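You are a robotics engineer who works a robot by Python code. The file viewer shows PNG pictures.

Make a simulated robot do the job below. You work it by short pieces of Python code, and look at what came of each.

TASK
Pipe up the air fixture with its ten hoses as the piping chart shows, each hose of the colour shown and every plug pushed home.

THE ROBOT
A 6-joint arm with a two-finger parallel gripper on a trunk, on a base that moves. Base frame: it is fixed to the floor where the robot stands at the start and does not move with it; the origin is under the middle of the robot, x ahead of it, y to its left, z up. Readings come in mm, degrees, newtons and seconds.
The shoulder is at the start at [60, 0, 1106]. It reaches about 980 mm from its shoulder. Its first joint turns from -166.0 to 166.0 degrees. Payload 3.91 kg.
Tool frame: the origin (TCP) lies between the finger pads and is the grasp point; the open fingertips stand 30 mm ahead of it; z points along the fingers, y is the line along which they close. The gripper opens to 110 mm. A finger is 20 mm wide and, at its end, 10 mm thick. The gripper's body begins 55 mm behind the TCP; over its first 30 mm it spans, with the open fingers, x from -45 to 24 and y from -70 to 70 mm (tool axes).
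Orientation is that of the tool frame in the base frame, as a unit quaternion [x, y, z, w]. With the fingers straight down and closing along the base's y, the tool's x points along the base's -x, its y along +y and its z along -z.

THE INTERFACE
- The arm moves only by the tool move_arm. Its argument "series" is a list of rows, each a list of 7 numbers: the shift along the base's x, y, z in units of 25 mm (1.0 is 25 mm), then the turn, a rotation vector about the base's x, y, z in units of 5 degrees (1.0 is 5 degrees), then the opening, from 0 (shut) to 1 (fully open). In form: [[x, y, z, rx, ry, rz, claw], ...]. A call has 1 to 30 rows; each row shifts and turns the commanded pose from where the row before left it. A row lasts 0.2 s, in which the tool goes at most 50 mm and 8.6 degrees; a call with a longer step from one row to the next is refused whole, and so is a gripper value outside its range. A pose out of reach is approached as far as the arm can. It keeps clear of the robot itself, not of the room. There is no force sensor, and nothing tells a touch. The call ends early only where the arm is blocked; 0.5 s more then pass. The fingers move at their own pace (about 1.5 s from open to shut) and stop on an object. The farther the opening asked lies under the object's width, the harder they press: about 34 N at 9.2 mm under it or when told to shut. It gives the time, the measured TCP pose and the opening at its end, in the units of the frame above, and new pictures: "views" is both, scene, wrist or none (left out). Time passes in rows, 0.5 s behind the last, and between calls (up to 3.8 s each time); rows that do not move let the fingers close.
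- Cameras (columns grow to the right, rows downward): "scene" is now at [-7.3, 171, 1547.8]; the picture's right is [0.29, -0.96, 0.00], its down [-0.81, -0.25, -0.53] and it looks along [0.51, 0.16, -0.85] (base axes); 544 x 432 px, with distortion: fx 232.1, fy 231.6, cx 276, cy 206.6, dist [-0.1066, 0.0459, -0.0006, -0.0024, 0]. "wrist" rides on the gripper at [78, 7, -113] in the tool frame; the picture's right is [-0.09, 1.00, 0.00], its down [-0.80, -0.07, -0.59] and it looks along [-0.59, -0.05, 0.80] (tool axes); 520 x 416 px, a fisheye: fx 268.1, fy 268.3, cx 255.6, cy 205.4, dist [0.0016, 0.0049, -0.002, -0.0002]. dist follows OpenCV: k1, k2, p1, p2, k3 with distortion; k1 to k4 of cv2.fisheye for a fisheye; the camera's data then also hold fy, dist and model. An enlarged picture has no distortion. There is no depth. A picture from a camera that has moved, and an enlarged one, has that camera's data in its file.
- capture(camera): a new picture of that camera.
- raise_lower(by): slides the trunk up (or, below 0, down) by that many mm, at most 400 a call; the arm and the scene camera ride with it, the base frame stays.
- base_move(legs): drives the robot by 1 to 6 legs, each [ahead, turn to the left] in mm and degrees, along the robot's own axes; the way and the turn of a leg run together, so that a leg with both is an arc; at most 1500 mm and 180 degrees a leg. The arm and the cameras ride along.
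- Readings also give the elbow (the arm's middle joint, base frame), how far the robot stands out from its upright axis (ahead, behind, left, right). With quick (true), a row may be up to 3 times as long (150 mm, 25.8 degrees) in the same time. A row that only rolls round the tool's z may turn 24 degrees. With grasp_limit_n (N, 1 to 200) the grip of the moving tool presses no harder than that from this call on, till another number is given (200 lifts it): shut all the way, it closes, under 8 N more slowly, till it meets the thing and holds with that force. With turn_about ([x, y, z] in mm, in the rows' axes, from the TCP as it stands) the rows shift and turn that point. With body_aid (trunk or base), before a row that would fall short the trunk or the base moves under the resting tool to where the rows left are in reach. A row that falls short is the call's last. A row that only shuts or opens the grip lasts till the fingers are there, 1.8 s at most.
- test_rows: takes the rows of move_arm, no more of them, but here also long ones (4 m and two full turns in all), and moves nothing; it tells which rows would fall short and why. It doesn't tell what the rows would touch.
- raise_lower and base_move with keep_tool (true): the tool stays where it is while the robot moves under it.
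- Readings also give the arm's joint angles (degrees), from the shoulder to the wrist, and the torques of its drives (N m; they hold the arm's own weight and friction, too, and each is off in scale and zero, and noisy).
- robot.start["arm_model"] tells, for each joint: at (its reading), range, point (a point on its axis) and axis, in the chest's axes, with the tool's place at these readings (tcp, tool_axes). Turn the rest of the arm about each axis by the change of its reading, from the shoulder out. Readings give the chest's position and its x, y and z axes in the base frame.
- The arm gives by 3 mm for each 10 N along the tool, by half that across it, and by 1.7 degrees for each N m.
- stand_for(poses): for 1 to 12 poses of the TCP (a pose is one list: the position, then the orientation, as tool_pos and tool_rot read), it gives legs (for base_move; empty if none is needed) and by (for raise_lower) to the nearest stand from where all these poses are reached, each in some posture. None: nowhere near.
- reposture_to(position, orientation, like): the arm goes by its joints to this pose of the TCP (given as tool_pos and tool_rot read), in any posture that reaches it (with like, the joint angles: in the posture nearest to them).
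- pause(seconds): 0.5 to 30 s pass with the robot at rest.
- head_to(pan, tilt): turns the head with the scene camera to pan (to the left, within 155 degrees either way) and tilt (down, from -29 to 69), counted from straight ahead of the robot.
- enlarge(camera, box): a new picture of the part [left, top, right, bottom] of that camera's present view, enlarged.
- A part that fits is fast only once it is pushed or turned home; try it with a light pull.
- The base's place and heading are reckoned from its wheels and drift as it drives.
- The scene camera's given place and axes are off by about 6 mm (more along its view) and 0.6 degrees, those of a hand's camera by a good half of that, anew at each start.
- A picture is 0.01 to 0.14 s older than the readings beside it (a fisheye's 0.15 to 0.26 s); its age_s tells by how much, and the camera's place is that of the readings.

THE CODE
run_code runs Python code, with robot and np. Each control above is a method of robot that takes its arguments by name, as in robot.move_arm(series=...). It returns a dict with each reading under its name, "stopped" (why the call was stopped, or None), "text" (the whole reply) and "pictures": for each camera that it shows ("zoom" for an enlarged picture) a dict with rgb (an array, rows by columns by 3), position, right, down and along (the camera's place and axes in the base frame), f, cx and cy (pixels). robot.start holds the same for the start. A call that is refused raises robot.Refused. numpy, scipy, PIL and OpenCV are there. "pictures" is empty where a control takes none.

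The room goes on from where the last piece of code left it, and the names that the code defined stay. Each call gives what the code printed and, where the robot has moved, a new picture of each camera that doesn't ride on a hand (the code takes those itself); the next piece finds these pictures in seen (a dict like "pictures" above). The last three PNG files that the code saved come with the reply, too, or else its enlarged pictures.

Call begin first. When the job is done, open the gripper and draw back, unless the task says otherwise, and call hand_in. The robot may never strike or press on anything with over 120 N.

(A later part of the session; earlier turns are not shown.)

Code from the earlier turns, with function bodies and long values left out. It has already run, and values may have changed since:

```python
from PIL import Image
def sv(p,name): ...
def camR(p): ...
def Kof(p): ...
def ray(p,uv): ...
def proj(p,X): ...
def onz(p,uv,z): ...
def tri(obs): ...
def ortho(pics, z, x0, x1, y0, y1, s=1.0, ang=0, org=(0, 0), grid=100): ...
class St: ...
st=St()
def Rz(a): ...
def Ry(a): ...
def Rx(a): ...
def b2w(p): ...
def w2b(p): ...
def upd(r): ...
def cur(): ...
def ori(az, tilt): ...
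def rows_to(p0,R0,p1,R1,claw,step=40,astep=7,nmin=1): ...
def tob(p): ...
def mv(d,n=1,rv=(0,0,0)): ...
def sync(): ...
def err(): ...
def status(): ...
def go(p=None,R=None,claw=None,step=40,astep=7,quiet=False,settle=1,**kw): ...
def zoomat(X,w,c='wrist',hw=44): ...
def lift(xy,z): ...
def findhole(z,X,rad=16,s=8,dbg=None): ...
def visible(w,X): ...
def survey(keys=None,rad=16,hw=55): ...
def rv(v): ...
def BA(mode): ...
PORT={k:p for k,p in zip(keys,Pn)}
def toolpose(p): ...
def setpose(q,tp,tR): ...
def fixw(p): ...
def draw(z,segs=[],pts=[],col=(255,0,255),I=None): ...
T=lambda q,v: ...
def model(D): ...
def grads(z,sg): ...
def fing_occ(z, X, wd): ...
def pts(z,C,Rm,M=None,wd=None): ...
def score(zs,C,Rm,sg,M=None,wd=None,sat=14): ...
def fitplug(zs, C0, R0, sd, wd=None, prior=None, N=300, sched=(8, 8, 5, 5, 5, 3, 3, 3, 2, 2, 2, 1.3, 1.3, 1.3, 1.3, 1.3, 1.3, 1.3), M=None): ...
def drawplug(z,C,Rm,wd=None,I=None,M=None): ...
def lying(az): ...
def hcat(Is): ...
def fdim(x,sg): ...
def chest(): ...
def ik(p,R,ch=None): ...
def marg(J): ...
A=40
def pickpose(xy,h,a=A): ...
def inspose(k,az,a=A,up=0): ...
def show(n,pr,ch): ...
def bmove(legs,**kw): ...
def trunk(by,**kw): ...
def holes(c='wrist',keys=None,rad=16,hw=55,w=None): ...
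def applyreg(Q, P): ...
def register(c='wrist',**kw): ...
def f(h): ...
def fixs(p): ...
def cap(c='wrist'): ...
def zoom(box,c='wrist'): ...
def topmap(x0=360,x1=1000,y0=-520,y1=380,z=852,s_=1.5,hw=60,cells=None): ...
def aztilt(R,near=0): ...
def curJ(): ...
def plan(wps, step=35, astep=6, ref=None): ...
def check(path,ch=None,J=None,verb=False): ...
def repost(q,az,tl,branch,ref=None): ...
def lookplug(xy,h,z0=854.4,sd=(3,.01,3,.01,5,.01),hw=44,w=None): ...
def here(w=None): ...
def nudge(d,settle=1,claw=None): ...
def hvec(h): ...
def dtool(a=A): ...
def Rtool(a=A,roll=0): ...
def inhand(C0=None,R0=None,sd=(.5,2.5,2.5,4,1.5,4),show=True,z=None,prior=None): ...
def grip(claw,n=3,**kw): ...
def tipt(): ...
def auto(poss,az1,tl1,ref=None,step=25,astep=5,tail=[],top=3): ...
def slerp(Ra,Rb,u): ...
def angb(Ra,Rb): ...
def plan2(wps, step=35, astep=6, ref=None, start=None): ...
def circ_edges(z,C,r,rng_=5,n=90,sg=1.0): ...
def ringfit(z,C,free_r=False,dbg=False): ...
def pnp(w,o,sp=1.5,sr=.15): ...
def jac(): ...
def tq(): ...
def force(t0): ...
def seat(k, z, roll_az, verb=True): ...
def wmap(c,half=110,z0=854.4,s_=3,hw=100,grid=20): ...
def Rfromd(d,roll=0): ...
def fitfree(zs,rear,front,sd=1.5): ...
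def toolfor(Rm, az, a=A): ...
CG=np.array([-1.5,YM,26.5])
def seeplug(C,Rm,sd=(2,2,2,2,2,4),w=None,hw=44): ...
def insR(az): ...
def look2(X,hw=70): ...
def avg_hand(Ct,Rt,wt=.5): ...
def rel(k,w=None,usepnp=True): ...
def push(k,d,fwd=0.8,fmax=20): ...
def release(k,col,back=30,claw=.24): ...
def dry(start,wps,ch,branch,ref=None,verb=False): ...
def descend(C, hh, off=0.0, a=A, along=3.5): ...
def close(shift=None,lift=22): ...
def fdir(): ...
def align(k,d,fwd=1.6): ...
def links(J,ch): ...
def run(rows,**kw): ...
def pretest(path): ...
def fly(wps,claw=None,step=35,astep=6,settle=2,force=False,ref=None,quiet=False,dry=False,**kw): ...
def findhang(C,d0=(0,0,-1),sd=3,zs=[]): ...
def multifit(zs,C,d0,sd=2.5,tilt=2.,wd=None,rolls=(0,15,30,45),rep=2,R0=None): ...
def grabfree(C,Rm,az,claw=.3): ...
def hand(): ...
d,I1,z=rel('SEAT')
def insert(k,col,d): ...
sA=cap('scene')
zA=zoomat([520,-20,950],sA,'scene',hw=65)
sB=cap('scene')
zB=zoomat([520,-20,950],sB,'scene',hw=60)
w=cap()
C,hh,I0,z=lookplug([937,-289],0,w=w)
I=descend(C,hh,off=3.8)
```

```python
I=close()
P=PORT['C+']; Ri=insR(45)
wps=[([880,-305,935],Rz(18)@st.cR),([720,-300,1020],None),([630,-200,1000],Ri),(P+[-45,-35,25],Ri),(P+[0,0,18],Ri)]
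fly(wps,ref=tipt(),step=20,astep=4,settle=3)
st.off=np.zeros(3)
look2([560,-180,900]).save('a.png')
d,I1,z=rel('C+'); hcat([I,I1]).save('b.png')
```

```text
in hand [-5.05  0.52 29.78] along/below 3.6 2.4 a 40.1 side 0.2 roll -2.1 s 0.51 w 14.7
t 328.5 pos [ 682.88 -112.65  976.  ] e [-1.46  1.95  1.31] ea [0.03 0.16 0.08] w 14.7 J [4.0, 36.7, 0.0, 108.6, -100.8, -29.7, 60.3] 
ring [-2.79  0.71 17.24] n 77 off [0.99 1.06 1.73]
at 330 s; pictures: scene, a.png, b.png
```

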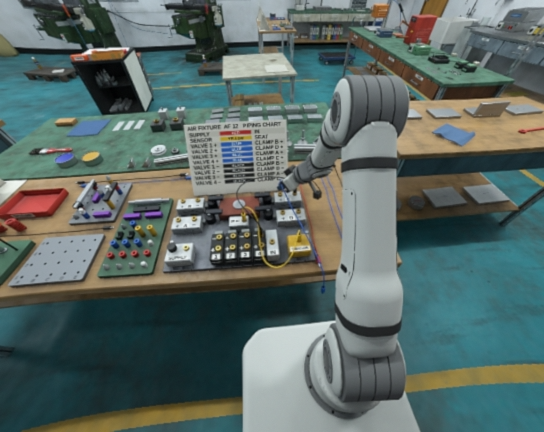

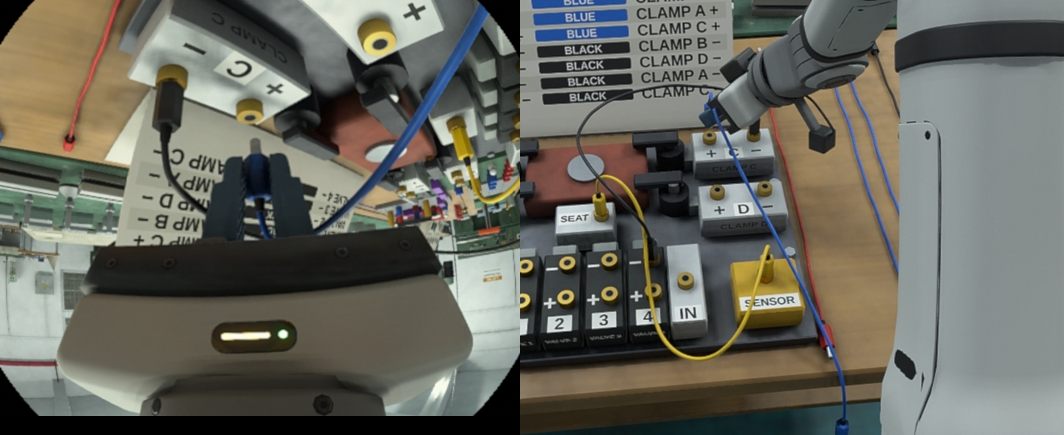

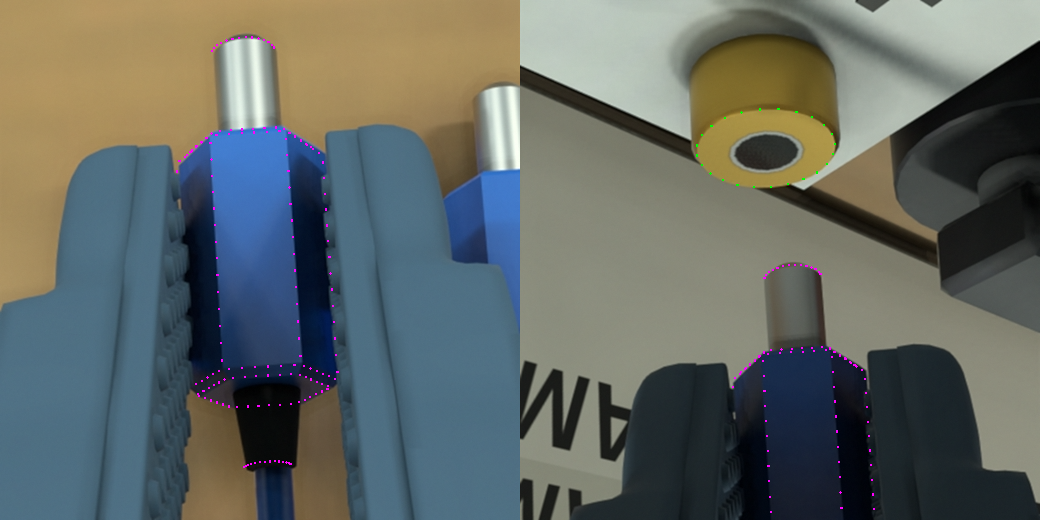

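```python
def insert(k,col,d,fwd=1.1):
    d,I=align(k,d,fwd)
    Ip=push(k,d,fwd=fwd); Ir=release(k,col)
    Ip=Ip.crop((Ip.size[0]-260,0,Ip.size[0],440))
    return hcat([I.crop((100,0,420,520)),Ip,Ir.crop((80,0,440,520)),Image.fromarray(cap()['rgb'])])
insert('C+','blue',d).save('a.png')
```

```text
ring [2.15 1.41 5.27] n 80 off [0.87 0.88 0.3 ]
0 cmd z -1.3 meas [ 0.12 -0.85 -1.26] F [-0.89  0.63  1.74]
1 cmd z -4.3 meas [ 1.43 -0.7  -3.66] F [1.83 3.57 5.27]
2 cmd z -7.3 meas [ 1.28  1.1  -5.64] F [-0.32  3.42  4.53]
3 cmd z -10.3 meas [ 0.44  0.87 -6.97] F [-1.35  1.23  6.02]
4 cmd z -13.3 meas [ 0.98  0.33 -8.63] F [-0.82  4.08  8.65]
5 cmd z -16.3 meas [ 1.08  0.12 -9.81] F [-2.47  1.63 12.77]
6 cmd z -19.3 meas [  1.78   0.33 -13.09] F [ 0.51 -0.44 10.38]
7 cmd z -22.3 meas [  1.36   1.18 -13.  ] F [ 2.93  0.32 14.4 ]
8 cmd z -25.3 meas [  1.54   0.24 -13.23] F [ 1.    0.85 23.06]
in-hole forward offset 1.28 depth -13.1
at 343 s; pictures: scene, a.png
```

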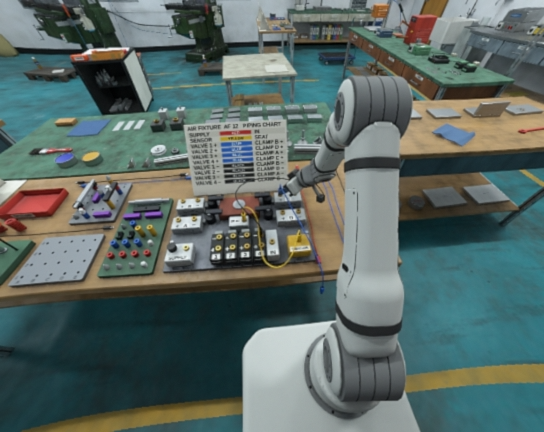

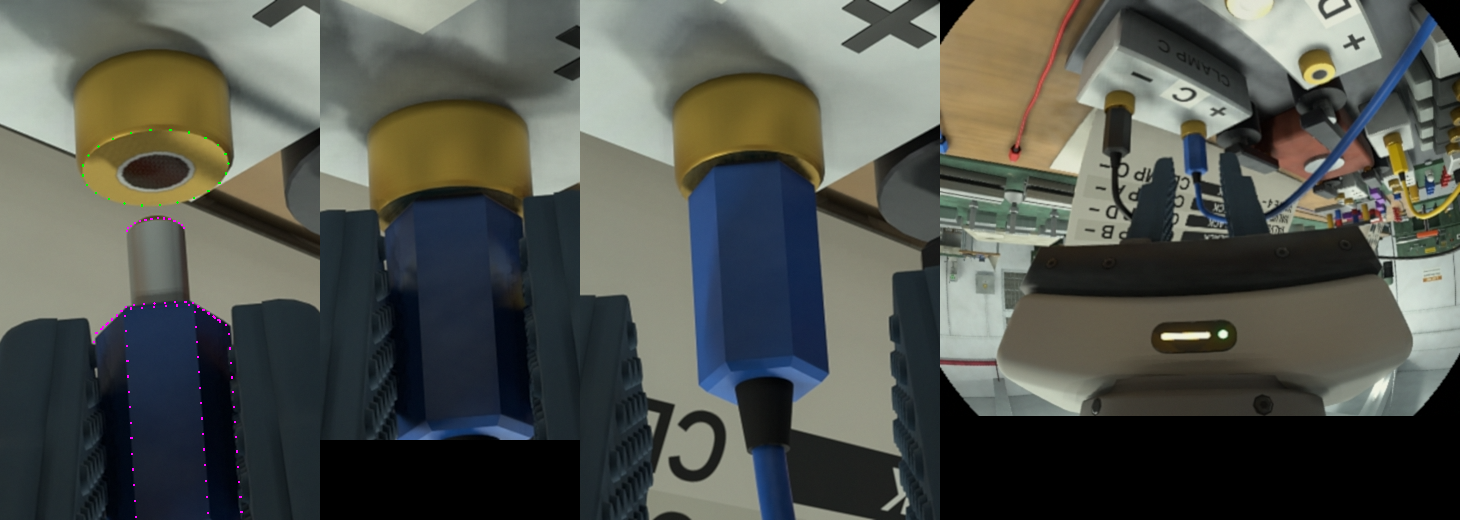

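```python
go(st.cp+[-25,-50,35],settle=0,quiet=True); go(st.cp+[0,-70,50],settle=1)
fly([([560,-350,1180],60,25)])
s=cap('scene'); za=zoomat([355,-220,760],s,'scene',hw=35)
bmove([[-120,0]])
register('scene',rad=14,hw=45)
repost([330,-330,1250],0,15,0)
trunk(-300)
upd(robot.head_to(pan=-10,tilt=38))
s=cap('scene'); zb=zoomat([355,-220,760],s,'scene',hw=35)
hcat([Image.fromarray(za['rgb']),Image.fromarray(zb['rgb']),Image.fromarray(zoomat([520,-80,920],s,'scene',hw=60)['rgb'])]).save('b.png')
```

```text
t 346.9 pos [ 647.89 -248.3  1051.4 ] e [-0.06 -1.57  0.18] ea [-0.02 -0.07  0.01] w 26.4 J [19.8, 28.3, 0.0, 108.2, -119.4, -42.1, 68.0] 
t 349.4 pos [ 554.04 -365.08 1199.6 ] e [ 1.14 -0.98 -1.19] ea [0.06 0.12 0.17] w 26.4 J [31.9, 17.3, 0.0, 94.6, -153.6, -71.5, 78.1] 
chest [ -99.8  -162.31 1116.6    -0.68]
t 351.5 pos [ 435.61 -362.51 1199.6 ] e [0. 0. 0.] ea [0. 0. 0.] w 26.4 J [31.9, 17.3, 0.0, 94.5, -153.6, -71.5, 78.1] 
reg n 15 shift [1.3  0.36] ang -0.06 res 0.85
want [ 28.  -8. 111.   8.  64. -31.]
t 356.4 pos [ 318.44 -330.6  1274.1 ] e [0.35 0.3  0.89] ea [-0.04  0.15 -0.07] w 26.4 J [28.0, -8.3, 0.0, 111.2, 7.8, 64.1, -31.2] 
chest [-101.32 -163.04  818.5    -0.63]
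t 361.0 pos [ 319.25 -332.09  973.3 ] e [0. 0. 0.] ea [0. 0. 0.] w 26.4 J [28.0, -8.2, 0.0, 111.5, 7.9, 63.8, -31.4]
at 362 s; pictures: scene, b.png
```

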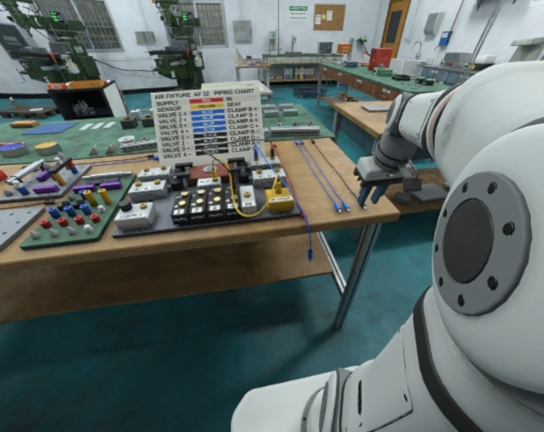

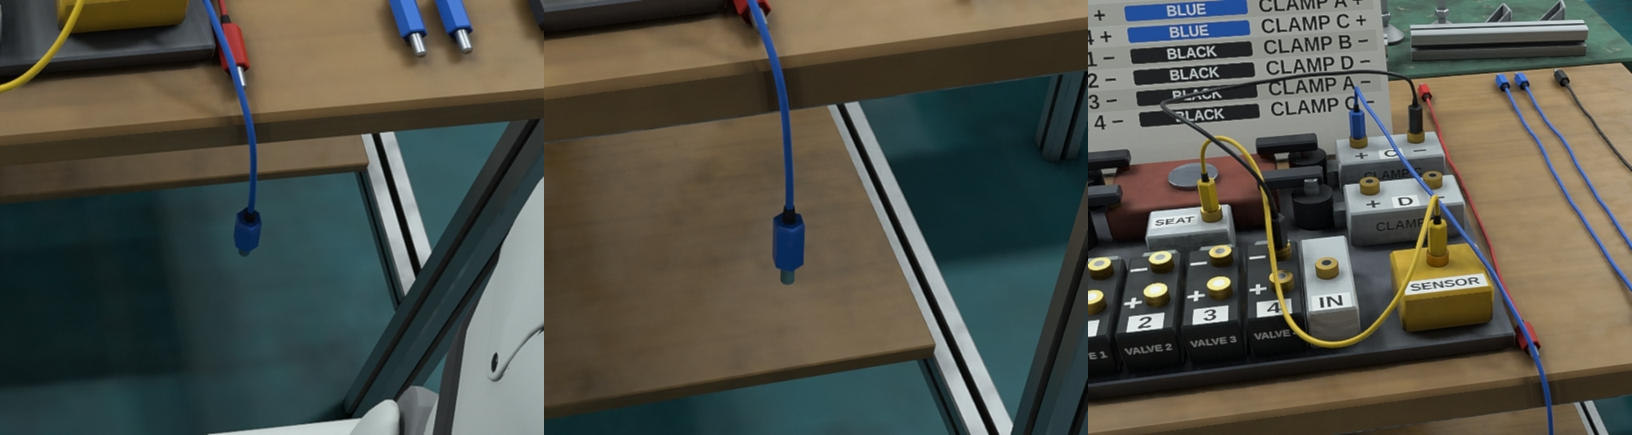

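```python
a=tri([(za,(248,220)),(zb,(246,220))]); b=tri([(za,(247,244)),(zb,(244,262))]); print(a,b)
C,Rm=multifit([za,zb],(a[0]+b[0])/2,b[0]-a[0],sd=1.2,tilt=3,rep=1)
def gotohang(C,Rm,az,via,dist=40):
    Rg=toolfor(Rm,az,A); fly([(v,None) for v in via]+[(C+Rg@dtool(130)*dist,Rg)],ref=CG,claw=.4,settle=4)
    w=cap(); z=zoomat(C,w); C,Rm=multifit([z],C,None,sd=2.5,tilt=2,wd=st.r['width'],R0=Rm,rep=1,rolls=(0,0,15,30,45))
    hcat([Image.fromarray(w['rgb']),drawplug(z,C,Rm)]).save('a.png'); return C,Rm
C,Rm=gotohang(C,Rm,10,[[290,-250,850]])
```

```text
(array([ 347.53, -205.72,  768.49]), [np.float64(0.7), np.float64(0.7)]) (array([ 343.48, -206.71,  742.34]), [np.float64(0.3), np.float64(0.3)])
[0.55, 0.55, 0.5, 0.5]
plug [ 348.86 -206.98  752.25] d [-0.15 -0.02 -0.99] vertex az 52.0 s 0.55
[ 309. -312.  948.] [ 27. -11. 118.  10.  58. -33.]
[ 299. -292.  924.] [ 25. -13. 125.  12.  52. -35.]
[ 288. -272.  899.] [ 24. -16. 131.  15.  46. -37.]
[ 278. -252.  874.] [ 22. -18. 137.  18.  40. -40.]
[ 284. -241.  842.] [ 20. -15. 142.  24.  32. -46.]
[ 289. -229.  811.] [ 19. -12. 146.  34.  25. -56.]
[ 295. -217.  780.] [ 17.  -8. 149.  54.  18. -76.]
Traceback (most recent call last):
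  File "code79", line 8, in <module>
    C,Rm=gotohang(C,Rm,10,[[290,-250,850]])
         ~~~~~~~~^^^^^^^^^^^^^^^^^^^^^^^^^^
  File "code79", line 5, in gotohang
    Rg=toolfor(Rm,az,A); fly([(v,None) for v in via]+[(C+Rg@dtool(130)*dist,Rg)],ref=CG,claw=.4,settle=4)
                         ~~~^^^^^^^^^^^^^^^^^^^^^^^^^^^^^^^^^^^^^^^^^^^^^^^^^^^^^^^^^^^^^^^^^^^^^^^^^^^^^
  File "code67", line 7, in fly
    check(path,verb=True); raise Exception('path check %s %s'%(c,t))
                           ^^^^^^^^^^^^^^^^^^^^^^^^^^^^^^^^^^^^^^^^^
Exception: path check (-3, 20, array([ 17.,  -8., 149.,  54.,  18., -76.])) would fall short: row 7 (row 7: joint 3 at its end (1 is at the shoulder); short by 28.0 mm and 2.0 degrees; the last pose is in reach with the trunk moved by -50.0 mm; with body_aid the robot looks for a place from which the rows are in reach)
at 362 s; pictures: scene
```

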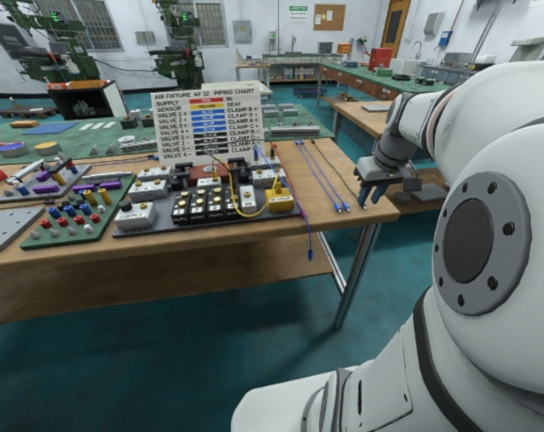

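```python
bmove([[-35,0]])
trunk(-40)
register('scene',rad=14,hw=45)
C,Rm=gotohang(C,Rm,22,[[300,-260,850]],dist=30)
```

```text
chest [-133.81 -163.27  818.7    -0.64]
t 363.5 pos [ 285.2 -330.2  973.9] e [0. 0. 0.] ea [0. 0. 0.] w 26.4 J [27.9, -8.3, 0.0, 111.6, 7.8, 63.7, -31.3] 
chest [-134.47 -162.66  779.5    -0.64]
t 365.1 pos [ 284.69 -330.88  932.9 ] e [0. 0. 0.] ea [0. 0. 0.] w 26.4 J [27.9, -8.2, 0.0, 111.7, 7.9, 63.5, -31.3] 
reg n 13 shift [ 0.41 -0.59] ang 0.05 res 1.32
t 367.4 pos [ 309.12 -225.85  780.6 ] e [ 1.2  -0.58  2.15] ea [-0.11  0.1  -0.24] w 44.5 J [20.0, -3.8, 0.0, 137.1, 45.3, 31.7, -77.7] 
[0.47, 0.47, 0.47, 0.47, 0.47]
plug [ 350.88 -205.22  750.28] d [-0.14 -0.02 -0.99] vertex az 55.7 s 0.47
at 367 s; pictures: scene, a.png
```

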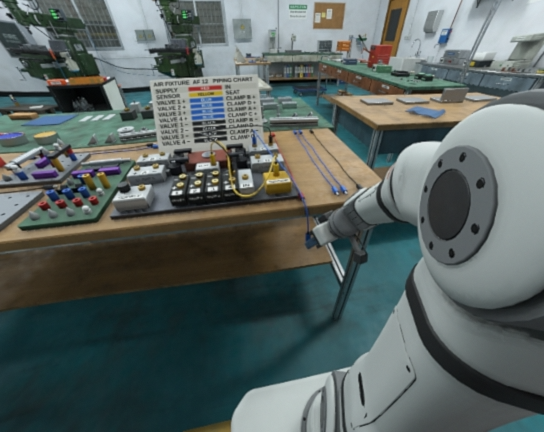

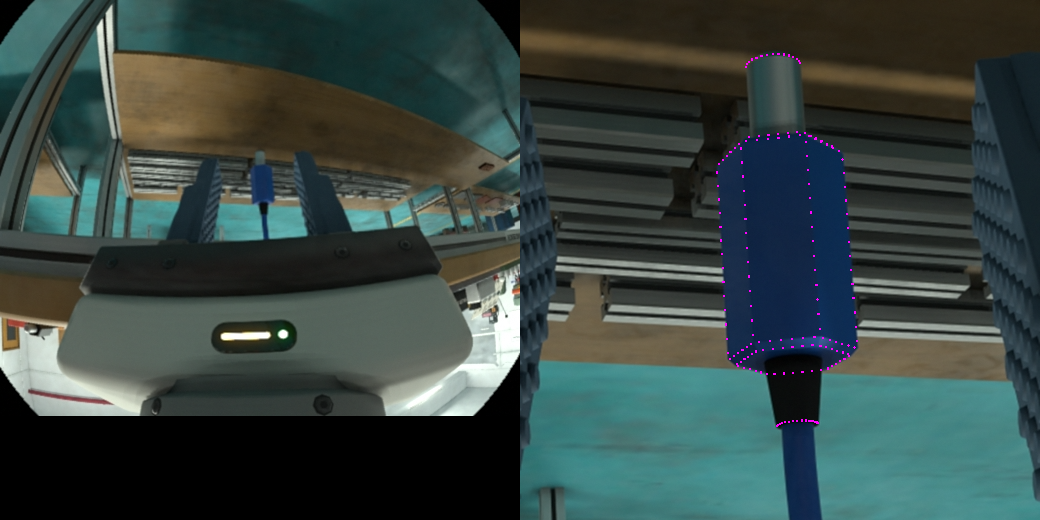

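```python
grabfree(C,Rm,25).save('b.png')
P=PORT['4+']; Ri=insR(0)
fly([([335,-215,880],st.cR),([345,-215,1010],None),([390,-120,1040],None),(P+[-5,-32,60],Ri)],ref=tipt(),step=22,astep=4,settle=3)
look2([480,-40,930],hw=50).save('a.png')
```

```text
plug [ 351.1  -205.02  751.04] d [-0.14 -0.01 -0.99] s 0.46 | tool [-18.56   0.76  44.33] a 39.7 side 0.4
plug [ 350.78 -206.21  750.97] d [-0.14 -0.02 -0.99] s 0.52 | tool [-2.    1.48 27.45] a 40.4 side 0.3
[ 0.6   0.93 -0.51]
[0.53, 0.53, 0.53, 0.32]
plug [ 350.92 -206.94  751.01] d [-0.13 -0.02 -0.99] vertex az 54.9 s 0.53
in hand [-1.95  0.8  26.85] along/below 3.3 -1.9 a 39.9 side -0.3 w 14.5
t 376.8 pos [ 440.51  -41.21 1018.9 ] e [ 0.75 -0.18  2.42] ea [-0.06 -0.06  0.03] w 14.5 J [-18.1, -1.2, 0.0, 97.9, -15.2, 45.7, 24.3]
at 377 s; pictures: scene, b.png, a.png
```

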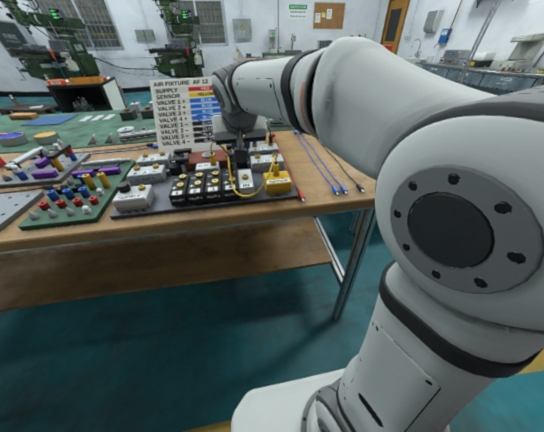

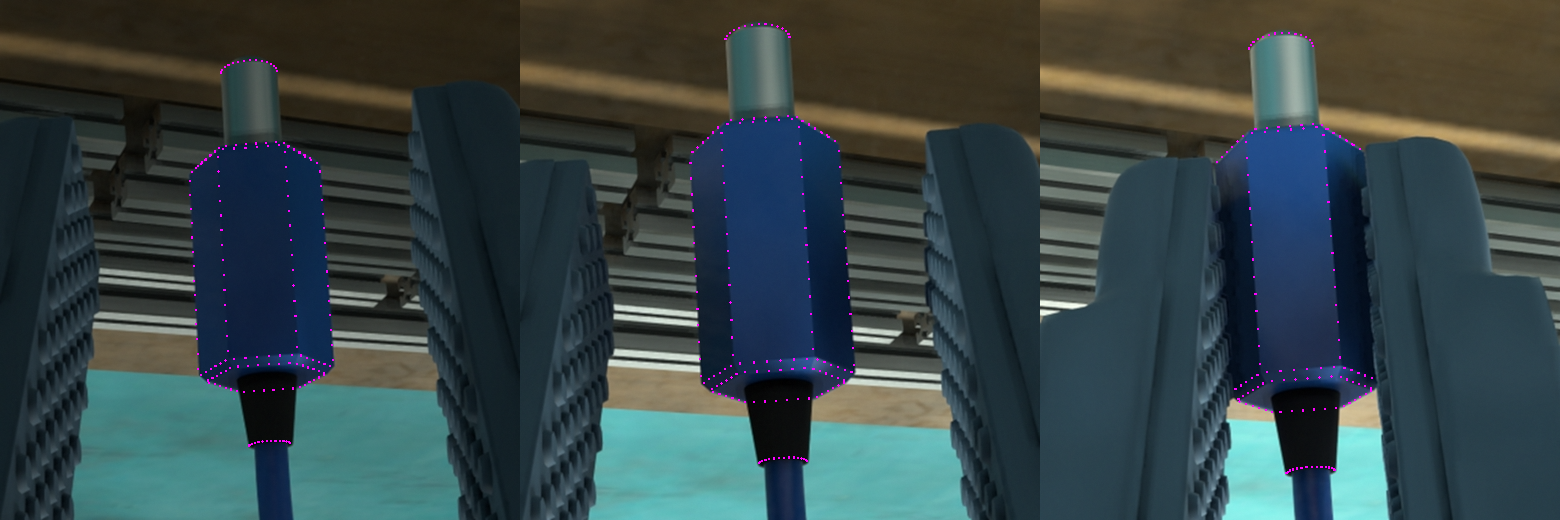

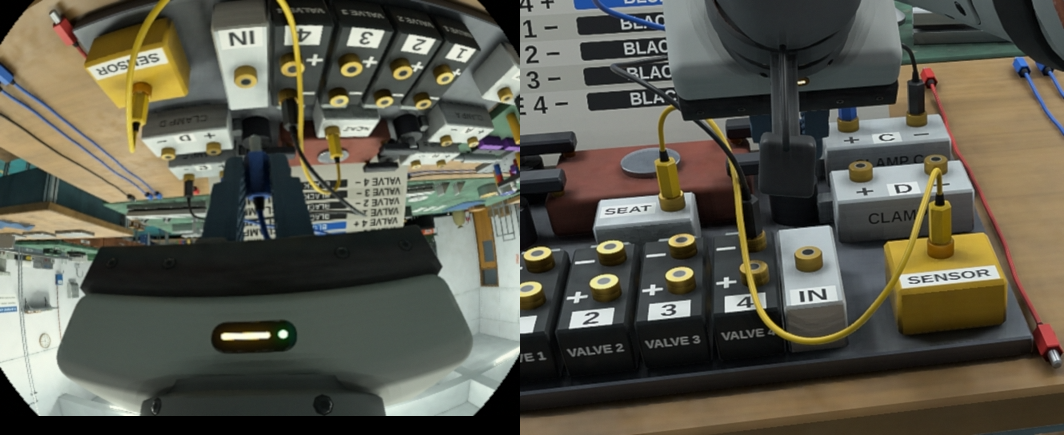

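```python
fly([(P+[-3,-28,10],Ri),(P+[0,0,10],Ri)],ref=tipt(),step=10,settle=3)
st.off=np.zeros(3)
d,I1,z=rel('4+'); hcat([Image.fromarray(cap()['rgb']),I1]).save('a.png')
```

```text
t 379.3 pos [444.58  -8.73 968.2 ] e [-0.18  0.3   1.72] ea [-0.1  -0.06  0.14] w 14.5 J [-22.2, 1.6, 0.0, 102.6, -21.2, 39.8, 33.5] 
ring [-1.74  0.29 10.42] n 63 off [ 1.73 -0.09  0.57]
pnp ['1-', '1+', '2+', '2-', '3+', '3-', 'IN', '4+'] [-3.    0.23 -0.05  0.08 -0.16 -0.01] 6.6
   by pnp [-2.86  0.56 10.99]
at 380 s; pictures: scene, a.png
```

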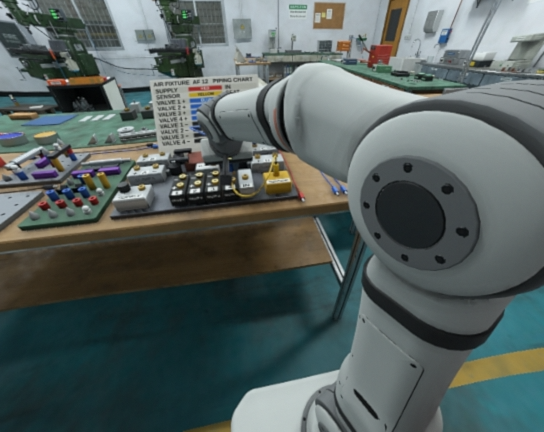

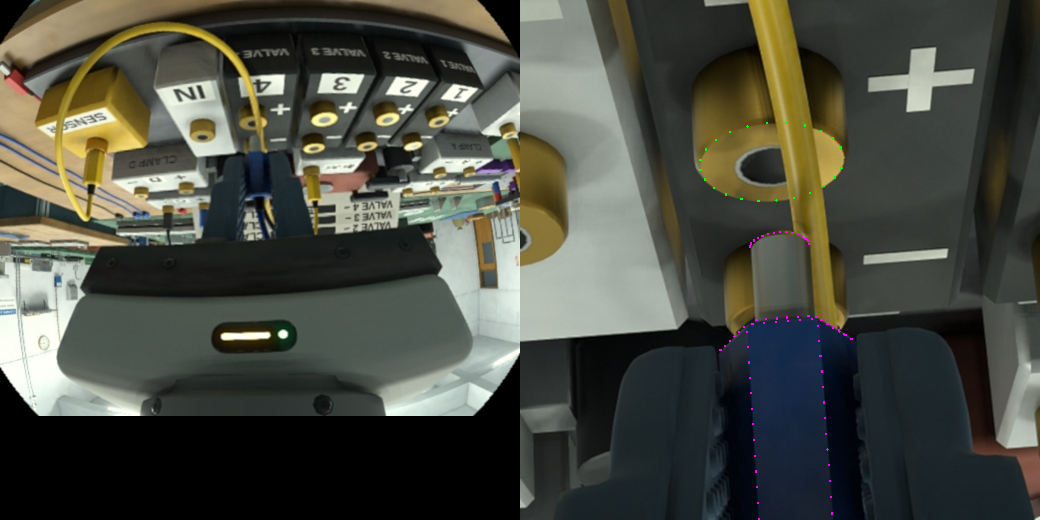

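```python
w=cap(); h1=zoomat(P+[-15,0,0],w,hw=60)
fly([(P+[0,-35,14],Ri)],ref=tipt(),step=12,settle=3)
w=cap(); h2=zoomat(P+[-15,0,0],w,hw=60)
hcat([Image.fromarray(h1['rgb']),Image.fromarray(h2['rgb'])]).resize((1560,780),Image.BICUBIC).save('a.png')
```

```text
t 380.8 pos [444.8  -45.39 970.6 ] e [ 0.04 -1.36  0.12] ea [-0.1  -0.06  0.14] w 14.5 J [-17.4, -0.2, 0.0, 104.1, -16.9, 38.5, 26.4]
at 381 s; pictures: scene, a.png
```

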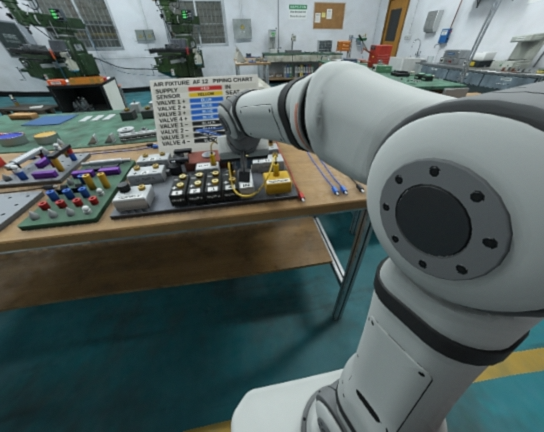

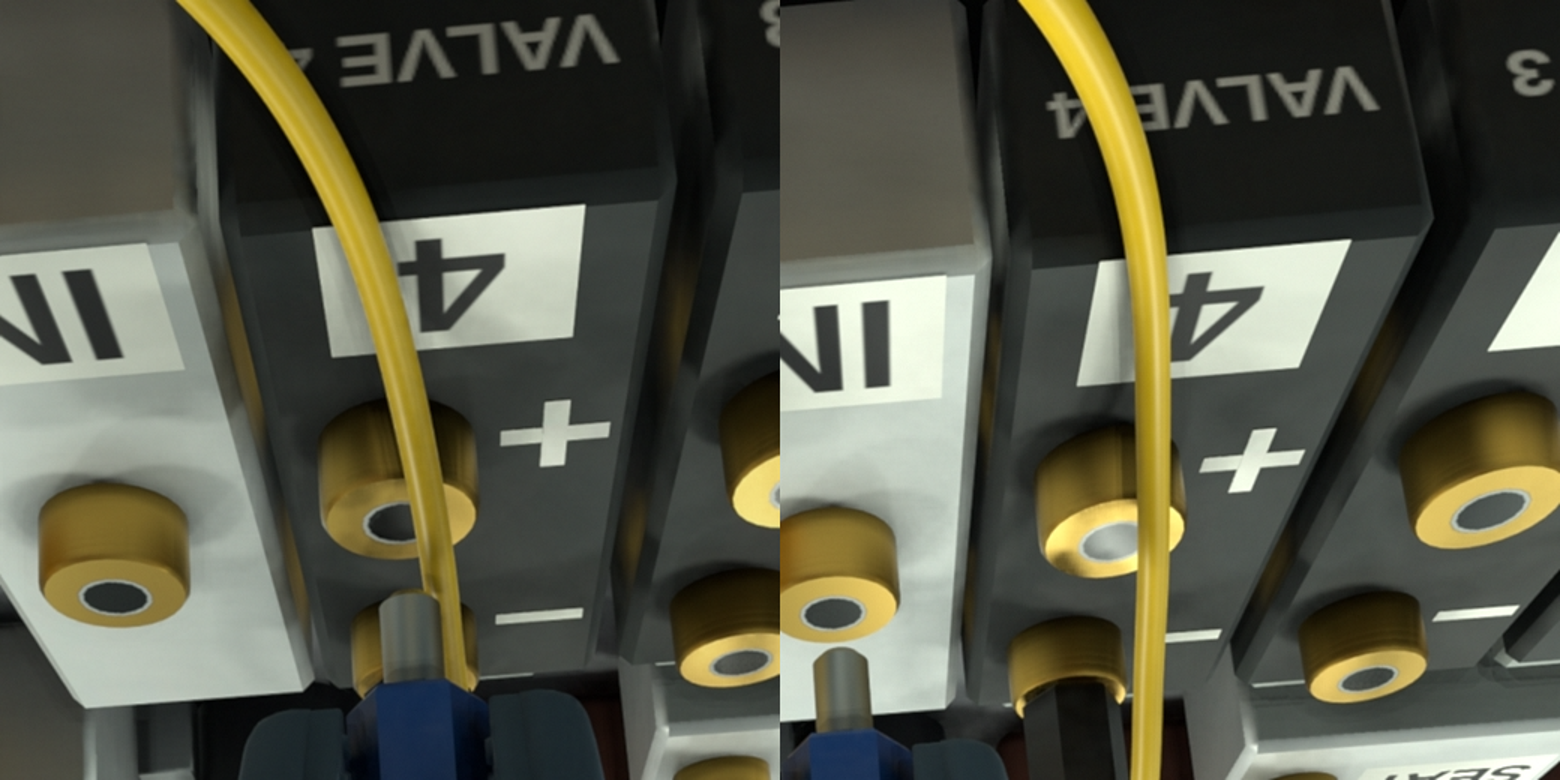

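```python
c1=np.array([(215,0),(290,105),(350,200),(388,300),(410,400),(430,500),(442,590)])/1.5
c2=(np.array([(1050,0),(1108,100),(1140,200),(1152,300),(1153,400),(1154,500),(1152,600),(1149,700),(1147,775)])-[780,0])/1.5
def curve3(h1,c1,h2,c2):
    t=np.linspace(0,len(c2)-1,300); d2=np.c_[np.interp(t,range(len(c2)),c2[:,0]),np.interp(t,range(len(c2)),c2[:,1])]
    for p in c1:
        rs=[tri([(h1,p),(h2,q)]) for q in d2]; e=[np.linalg.norm(np.cross(X-h1['position'],ray(h1,p))) for X,_ in rs]; i=int(np.argmin(e)); print(rs[i][0]-P,round(e[i],2))
curve3(h1,c1,h2,c2); print(tri([(h1,(400/1.5,521/1.5)),(h2,((1111-780)/1.5,541/1.5))])[0]-P)
```

```text
[-59.3  -10.02  -9.83] 0.02
[-52.05  -5.27  -6.46] 0.04
[-41.11  -1.39  -6.34] 0.03
[-30.05   1.07  -4.53] 0.06
[-19.99   2.34  -0.32] 0.03
[-9.44  3.56  4.78] 0.0
[-0.47  4.12 10.9 ] 0.08
[-0.9  -0.12  2.25]
at 381 s; pictures: none, as the robot has not moved
```

```python
Q=P+st.off; print(st.off, err())
fly([(Q+[-18,-20,8],Ri),(Q+[-18,-18,-5.5],Ri)],ref=tipt(),step=8,settle=2)
w=cap(); print(T(w,tipt())-Q); Is=[Image.fromarray(zoomat(P+[-10,0,0],w,hw=60)['rgb'])]
fly([(Q+[-18,16,-5.5],Ri)],ref=tipt(),step=5,settle=2)
w=cap(); Is.append(Image.fromarray(zoomat(P+[-10,0,0],w,hw=60)['rgb']))
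fly([(Q+[-18,-2,-5.5],Ri),(Q+[-14,-3,8],Ri),(Q+[1,0,8],Ri)],ref=tipt(),step=5,settle=3)
d,I1,z=rel('4+'); hcat(Is+[I1]).save('a.png')
```

```text
[ 2.29 -0.22  0.28] (array([ 0.04, -1.36,  0.12]), array([-0.1 , -0.06,  0.14]))
t 382.4 pos [428.45 -28.05 952.3 ] e [-0.61 -0.8   1.04] ea [-0.06 -0.06  0.03] w 14.5 J [-20.4, -1.1, 0.0, 107.8, -20.9, 36.7, 32.4] 
[-18.21 -17.93  -4.49]
t 384.3 pos [429.98   5.39 951.9 ] e [ 0.92 -1.36  0.64] ea [-0.1  -0.06  0.14] w 14.5 J [-24.8, 0.7, 0.0, 106.0, -24.6, 38.4, 38.7] 
t 387.2 pos [448.22  -8.76 965.6 ] e [0.16 0.49 0.84] ea [-0.06 -0.06  0.03] w 14.5 J [-22.0, 1.9, 0.0, 102.5, -21.1, 39.4, 33.3] 
ring [ 0.94 -0.76  8.35] n 81 off [2.04 0.56 0.72]
pnp ['1-', '1+', '2+', '2-', '3+', '3-', 'IN', '4+'] [-3.24 -0.52 -0.09  0.02 -0.06  0.1 ] 1.0
   by pnp [-0.22 -0.68  9.  ]
at 387 s; pictures: scene, a.png
```

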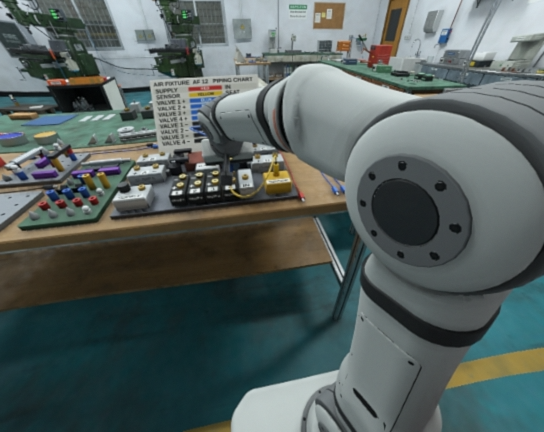

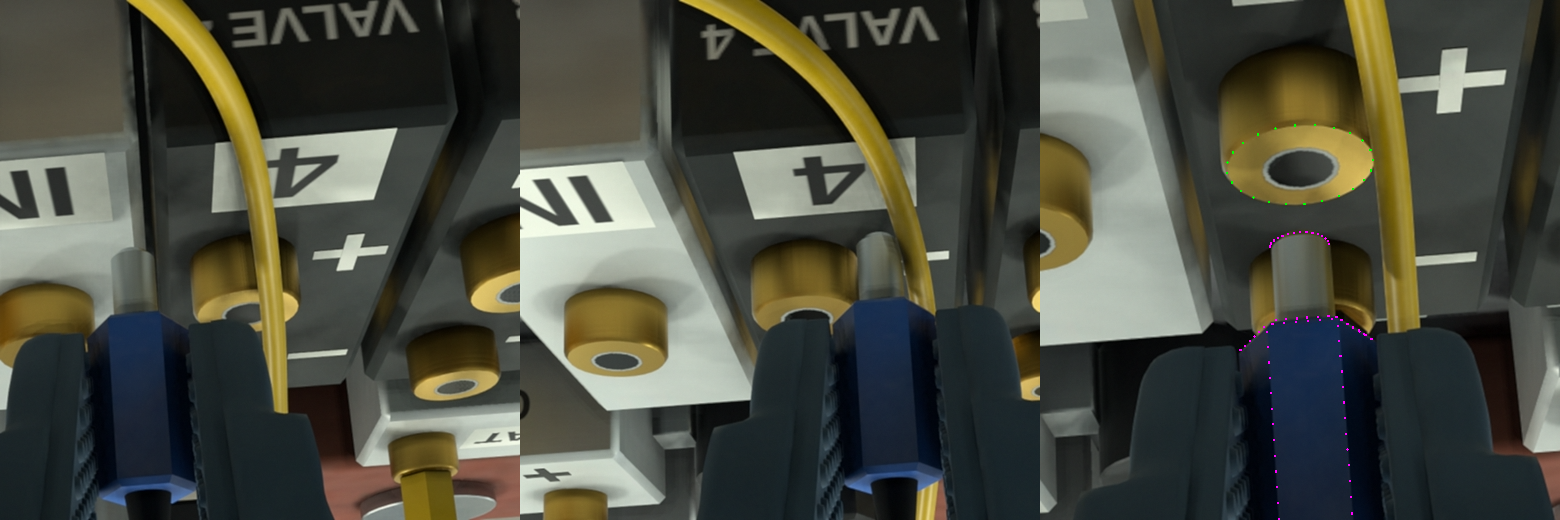

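```python
insert('4+','blue',d).save('a.png')
```

```text
ring [2.47 0.19 5.51] n 69 off [1.62 0.25 1.52]
pnp ['1-', '1+', '2+', '2-', '3+', '3-', 'IN', '4+'] [-2.87 -0.23 -0.94  0.06 -0.11  0.04] 0.6
   by pnp [1.31 0.27 6.13]
0 cmd z -3.9 meas [ 1.71  0.73 -1.43] F [-0.7   0.91  0.33]
1 cmd z -6.9 meas [ 0.53  0.78 -4.17] F [-0.15  1.26  2.95]
2 cmd z -9.9 meas [ 0.33  0.31 -7.18] F [-0.98  0.51  3.97]
3 cmd z -12.9 meas [ 0.47 -0.28 -7.96] F [0.5  1.09 6.62]
4 cmd z -15.9 meas [ 0.31 -0.44 -9.58] F [3.7  0.69 9.1 ]
5 cmd z -18.9 meas [  0.46   1.   -12.59] F [-2.03  1.36 10.77]
6 cmd z -21.9 meas [  0.44  -0.39 -14.66] F [-5.    2.09 13.12]
7 cmd z -24.9 meas [  0.57  -0.24 -14.42] F [ 1.76 -2.01 17.77]
8 cmd z -27.9 meas [  1.19  -0.62 -13.98] F [ 4.61  0.12 23.39]
in-hole forward offset 0.54 depth -14.2
at 398 s; pictures: scene, a.png
```

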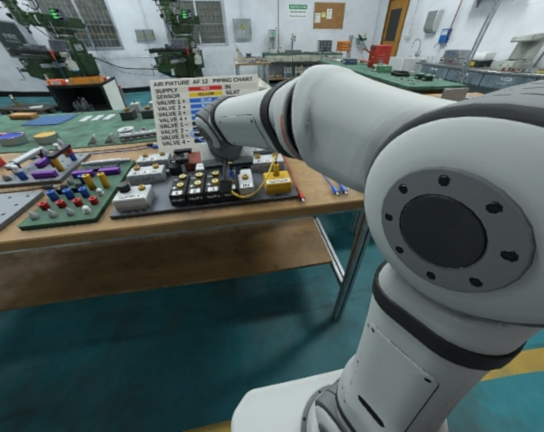

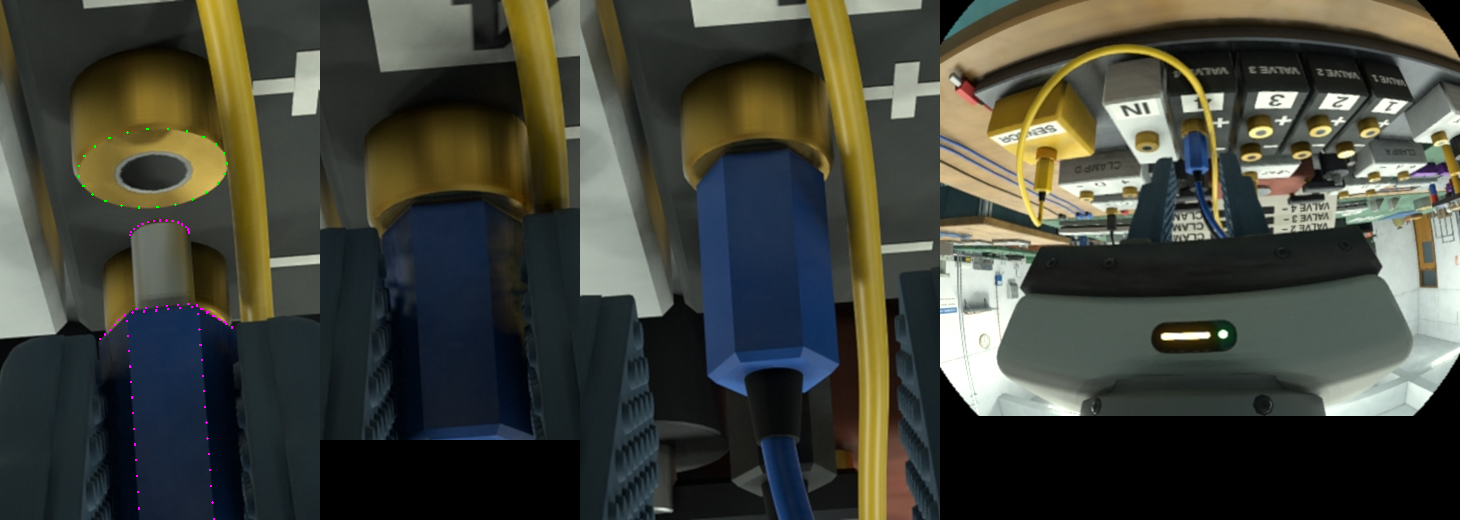

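```python
go(st.cp-fdir()*70+[0,0,35],settle=1)
fly([([340,-330,1100],10,15)])
def overview(c=[560,-20,960],hw=60):
    s=cap('scene'); return zoomat(c,s,'scene',hw=hw)
zA=overview(hw=65)
trunk(335)
bmove([[155,0]])
upd(robot.head_to(pan=-5,tilt=50))
register('scene',rad=14,hw=45)
zB=overview(hw=65)
hcat([Image.fromarray(zA['rgb']),Image.fromarray(zB['rgb'])]).resize((1632,652),Image.BICUBIC).save('a.png')
```

```text
t 398.9 pos [ 361.23  -10.28 1003.6 ] e [ 1.29 -1.61  2.38] ea [-0.08 -0.17  0.02] w 26.6 J [-27.2, -10.1, 0.0, 108.9, -23.0, 46.5, 37.2] 
t 401.6 pos [ 328.22 -333.78 1123.1 ] e [-0.2  -0.83 -0.11] ea [-0.14 -0.34  0.13] w 26.6 J [26.6, 1.7, 0.0, 71.7, 9.2, 94.2, -35.9] 
chest [-134.47 -160.59 1113.2    -0.7 ]
t 406.8 pos [ 327.66 -333.93 1456.5 ] e [0. 0. 0.] ea [0. 0. 0.] w 26.6 J [26.5, 1.8, 0.0, 71.3, 9.1, 94.4, -35.7] 
chest [  20.66 -163.15 1112.6    -0.72]
t 409.4 pos [ 485.42 -334.97 1456.8 ] e [0. 0. 0.] ea [0. 0. 0.] w 26.6 J [26.5, 2.0, 0.0, 71.1, 9.0, 94.8, -35.7] 
reg n 14 shift [-0.85  0.6 ] ang -0.11 res 0.15
at 411 s; pictures: scene, a.png
```

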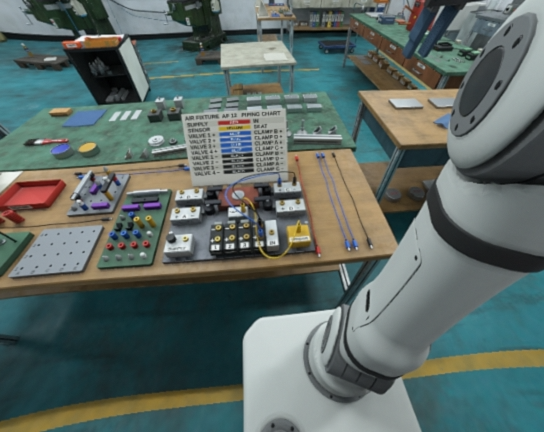

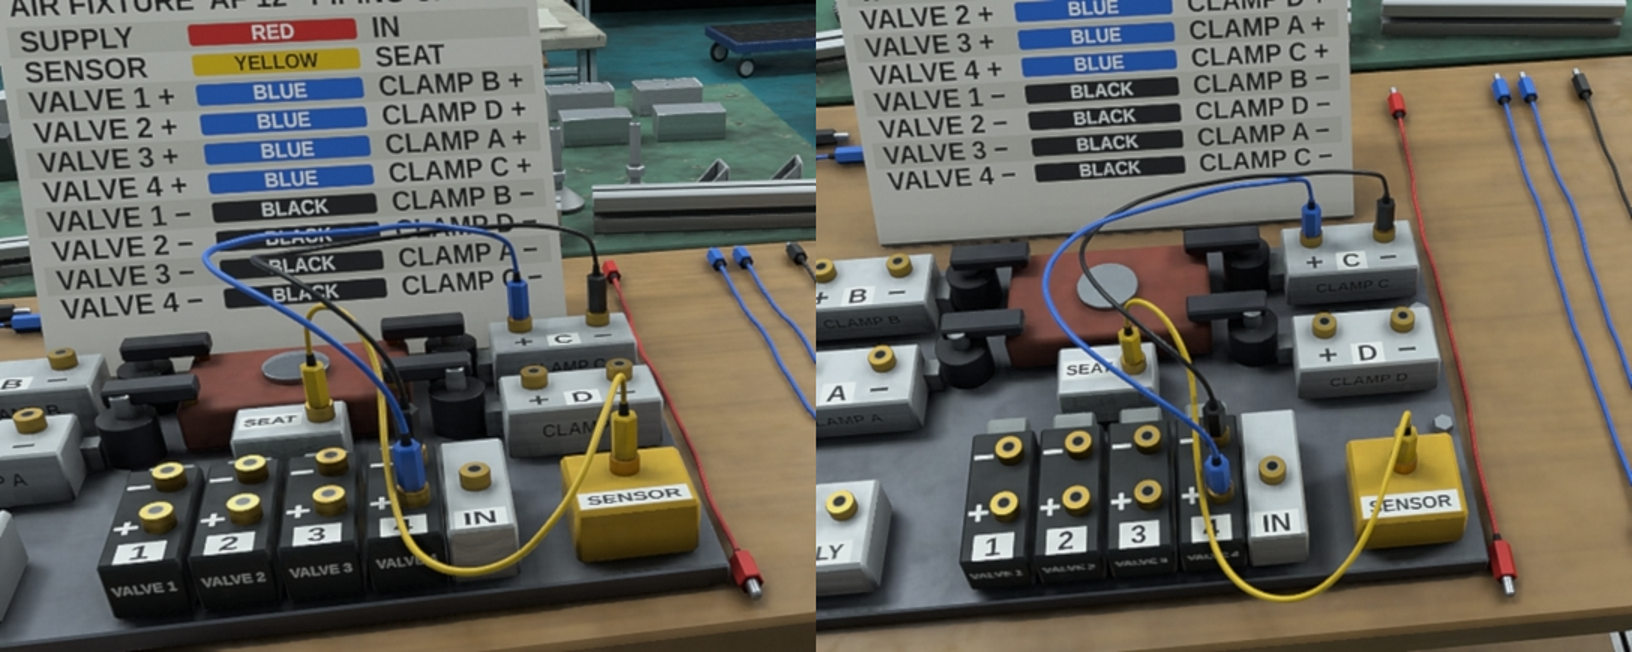

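```python
repost([790,-390,1170],180,-40,1)
fly([([900,-398,980],180,-50),([936,-398,905],180,-50)],claw=.28,settle=4)
w=cap(); C,hh,I0,z=lookplug([935,-399],0,w=w)
assert abs(C[1]+399)<6
I=descend(C,hh,off=0); I2=close(); hcat([I0,I,I2]).save('a.png')
```

```text
want [  21.   32.   77. -156.  -36.  -37.]
t 415.4 pos [ 778.18 -388.42 1193.3 ] e [0.36 0.68 0.23] ea [-0.18  0.08 -0.01] w 26.6 J [21.1, 31.9, 0.0, 76.7, -156.3, -35.9, -36.6] 
t 418.2 pos [ 919.68 -396.67  923.7 ] e [-0.32  0.43 -1.9 ] ea [ 0.25 -0.01  0.26] w 30.6 J [18.3, 68.6, 0.0, 54.1, -120.8, -17.0, -70.4] 
flat fit [ 933.52 -399.33  854.38] -0.7 0.56 free fit [ 933.6  -399.33  854.  ] [ 1.   -0.01 -0.01] 0.56 [ 0.01 -0.38  0.08  0.51  0.01 -0.1 ]
flat fit [ 934.86 -399.29  854.71] -0.9 0.52 free fit [ 934.52 -399.28  855.63] [ 1.   -0.02 -0.  ] 0.53 [ 0.    0.92 -0.35  0.3  -0.02  0.  ]
corr [ 0.63 -3.61 -2.48]
flat fit [ 934.56 -398.16  854.41] -0.9 0.48 free fit [ 934.42 -398.12  854.77] [ 1.   -0.02 -0.01] 0.48 [ 0.04  0.36 -0.14  0.35 -0.1   0.46]
corr [ 0.2   1.   -6.22]
z 855.5276394458573 F [-1.94  0.79  1.62]
z 855.4882573378616 F [1.35 0.34 2.38]
flat fit [ 933.16 -398.94  854.1 ] -0.9 0.49 free fit [ 933.27 -398.94  853.86] [ 1.   -0.02 -0.01] 0.49 [ 0.   -0.24  0.11 -0.    0.05 -0.  ]
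in tool [-4.21  0.65 29.19]
in hand [-4.85  0.69 29.36] along/below 3.4 2.0 a 40.1 side 0.6 roll -1.5 s 0.55 w 14.6
at 424 s; pictures: scene, a.png
```

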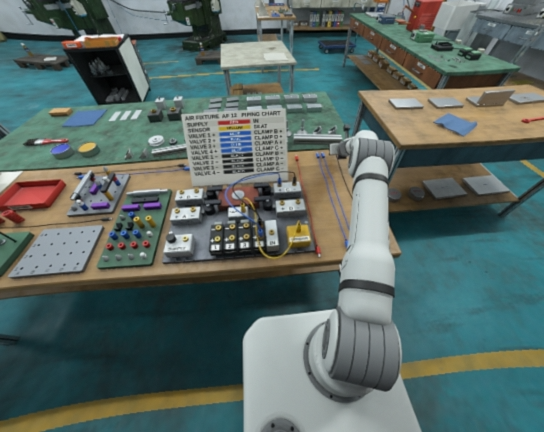

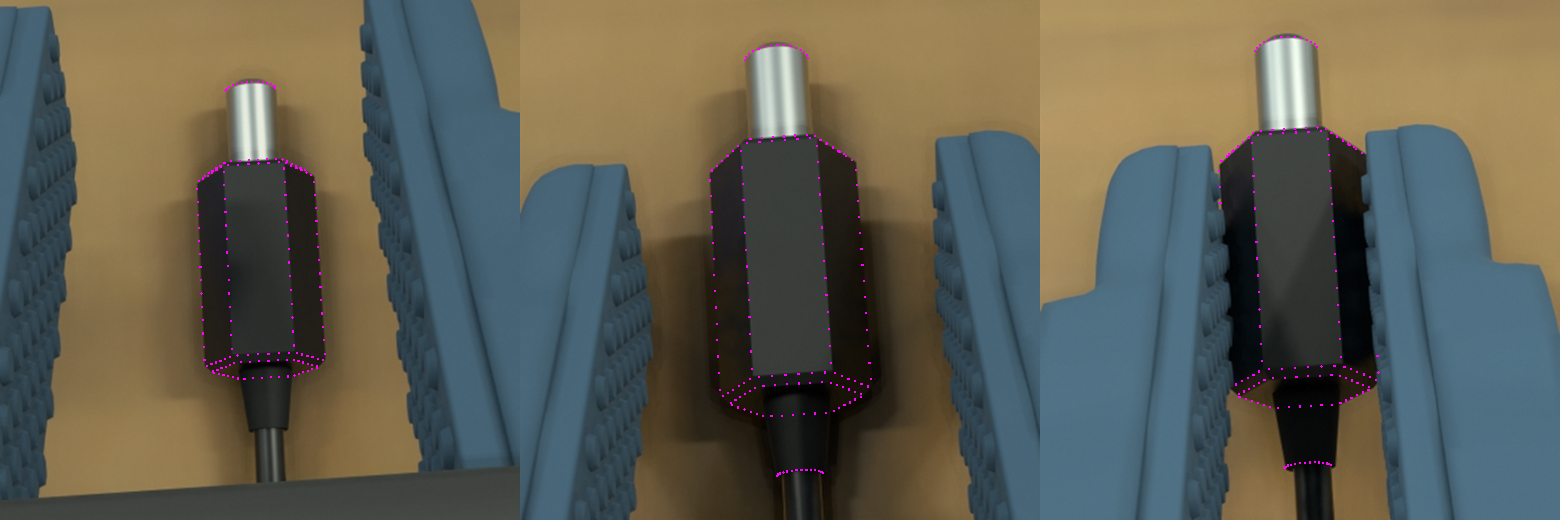

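```python
P=PORT['D-']; Ri=insR(80)
wps=[([880,-405,935],Rz(18)@st.cR),([720,-400,1030],None),([610,-380,1050],None),(P+[0,-70,80],Ri),(P+[0,0,18],Ri)]
fly(wps,ref=tipt(),step=20,astep=4,settle=3)
st.off=np.zeros(3)
d,I1,z=rel('D-'); hcat([look2([500,-200,900]),I1]).save('b.png')
```

```text
t 435.0 pos [ 599.82 -180.    974.6 ] e [ 1.6  -0.91  0.1 ] ea [ 0.35 -0.02 -0.07] w 14.6 J [15.7, 36.5, 0.0, 108.4, -127.2, -53.9, 44.0] 
ring [ 1.51  0.4  16.85] n 80 off [-0.04  0.05  1.34]
at 436 s; pictures: scene, b.png
```

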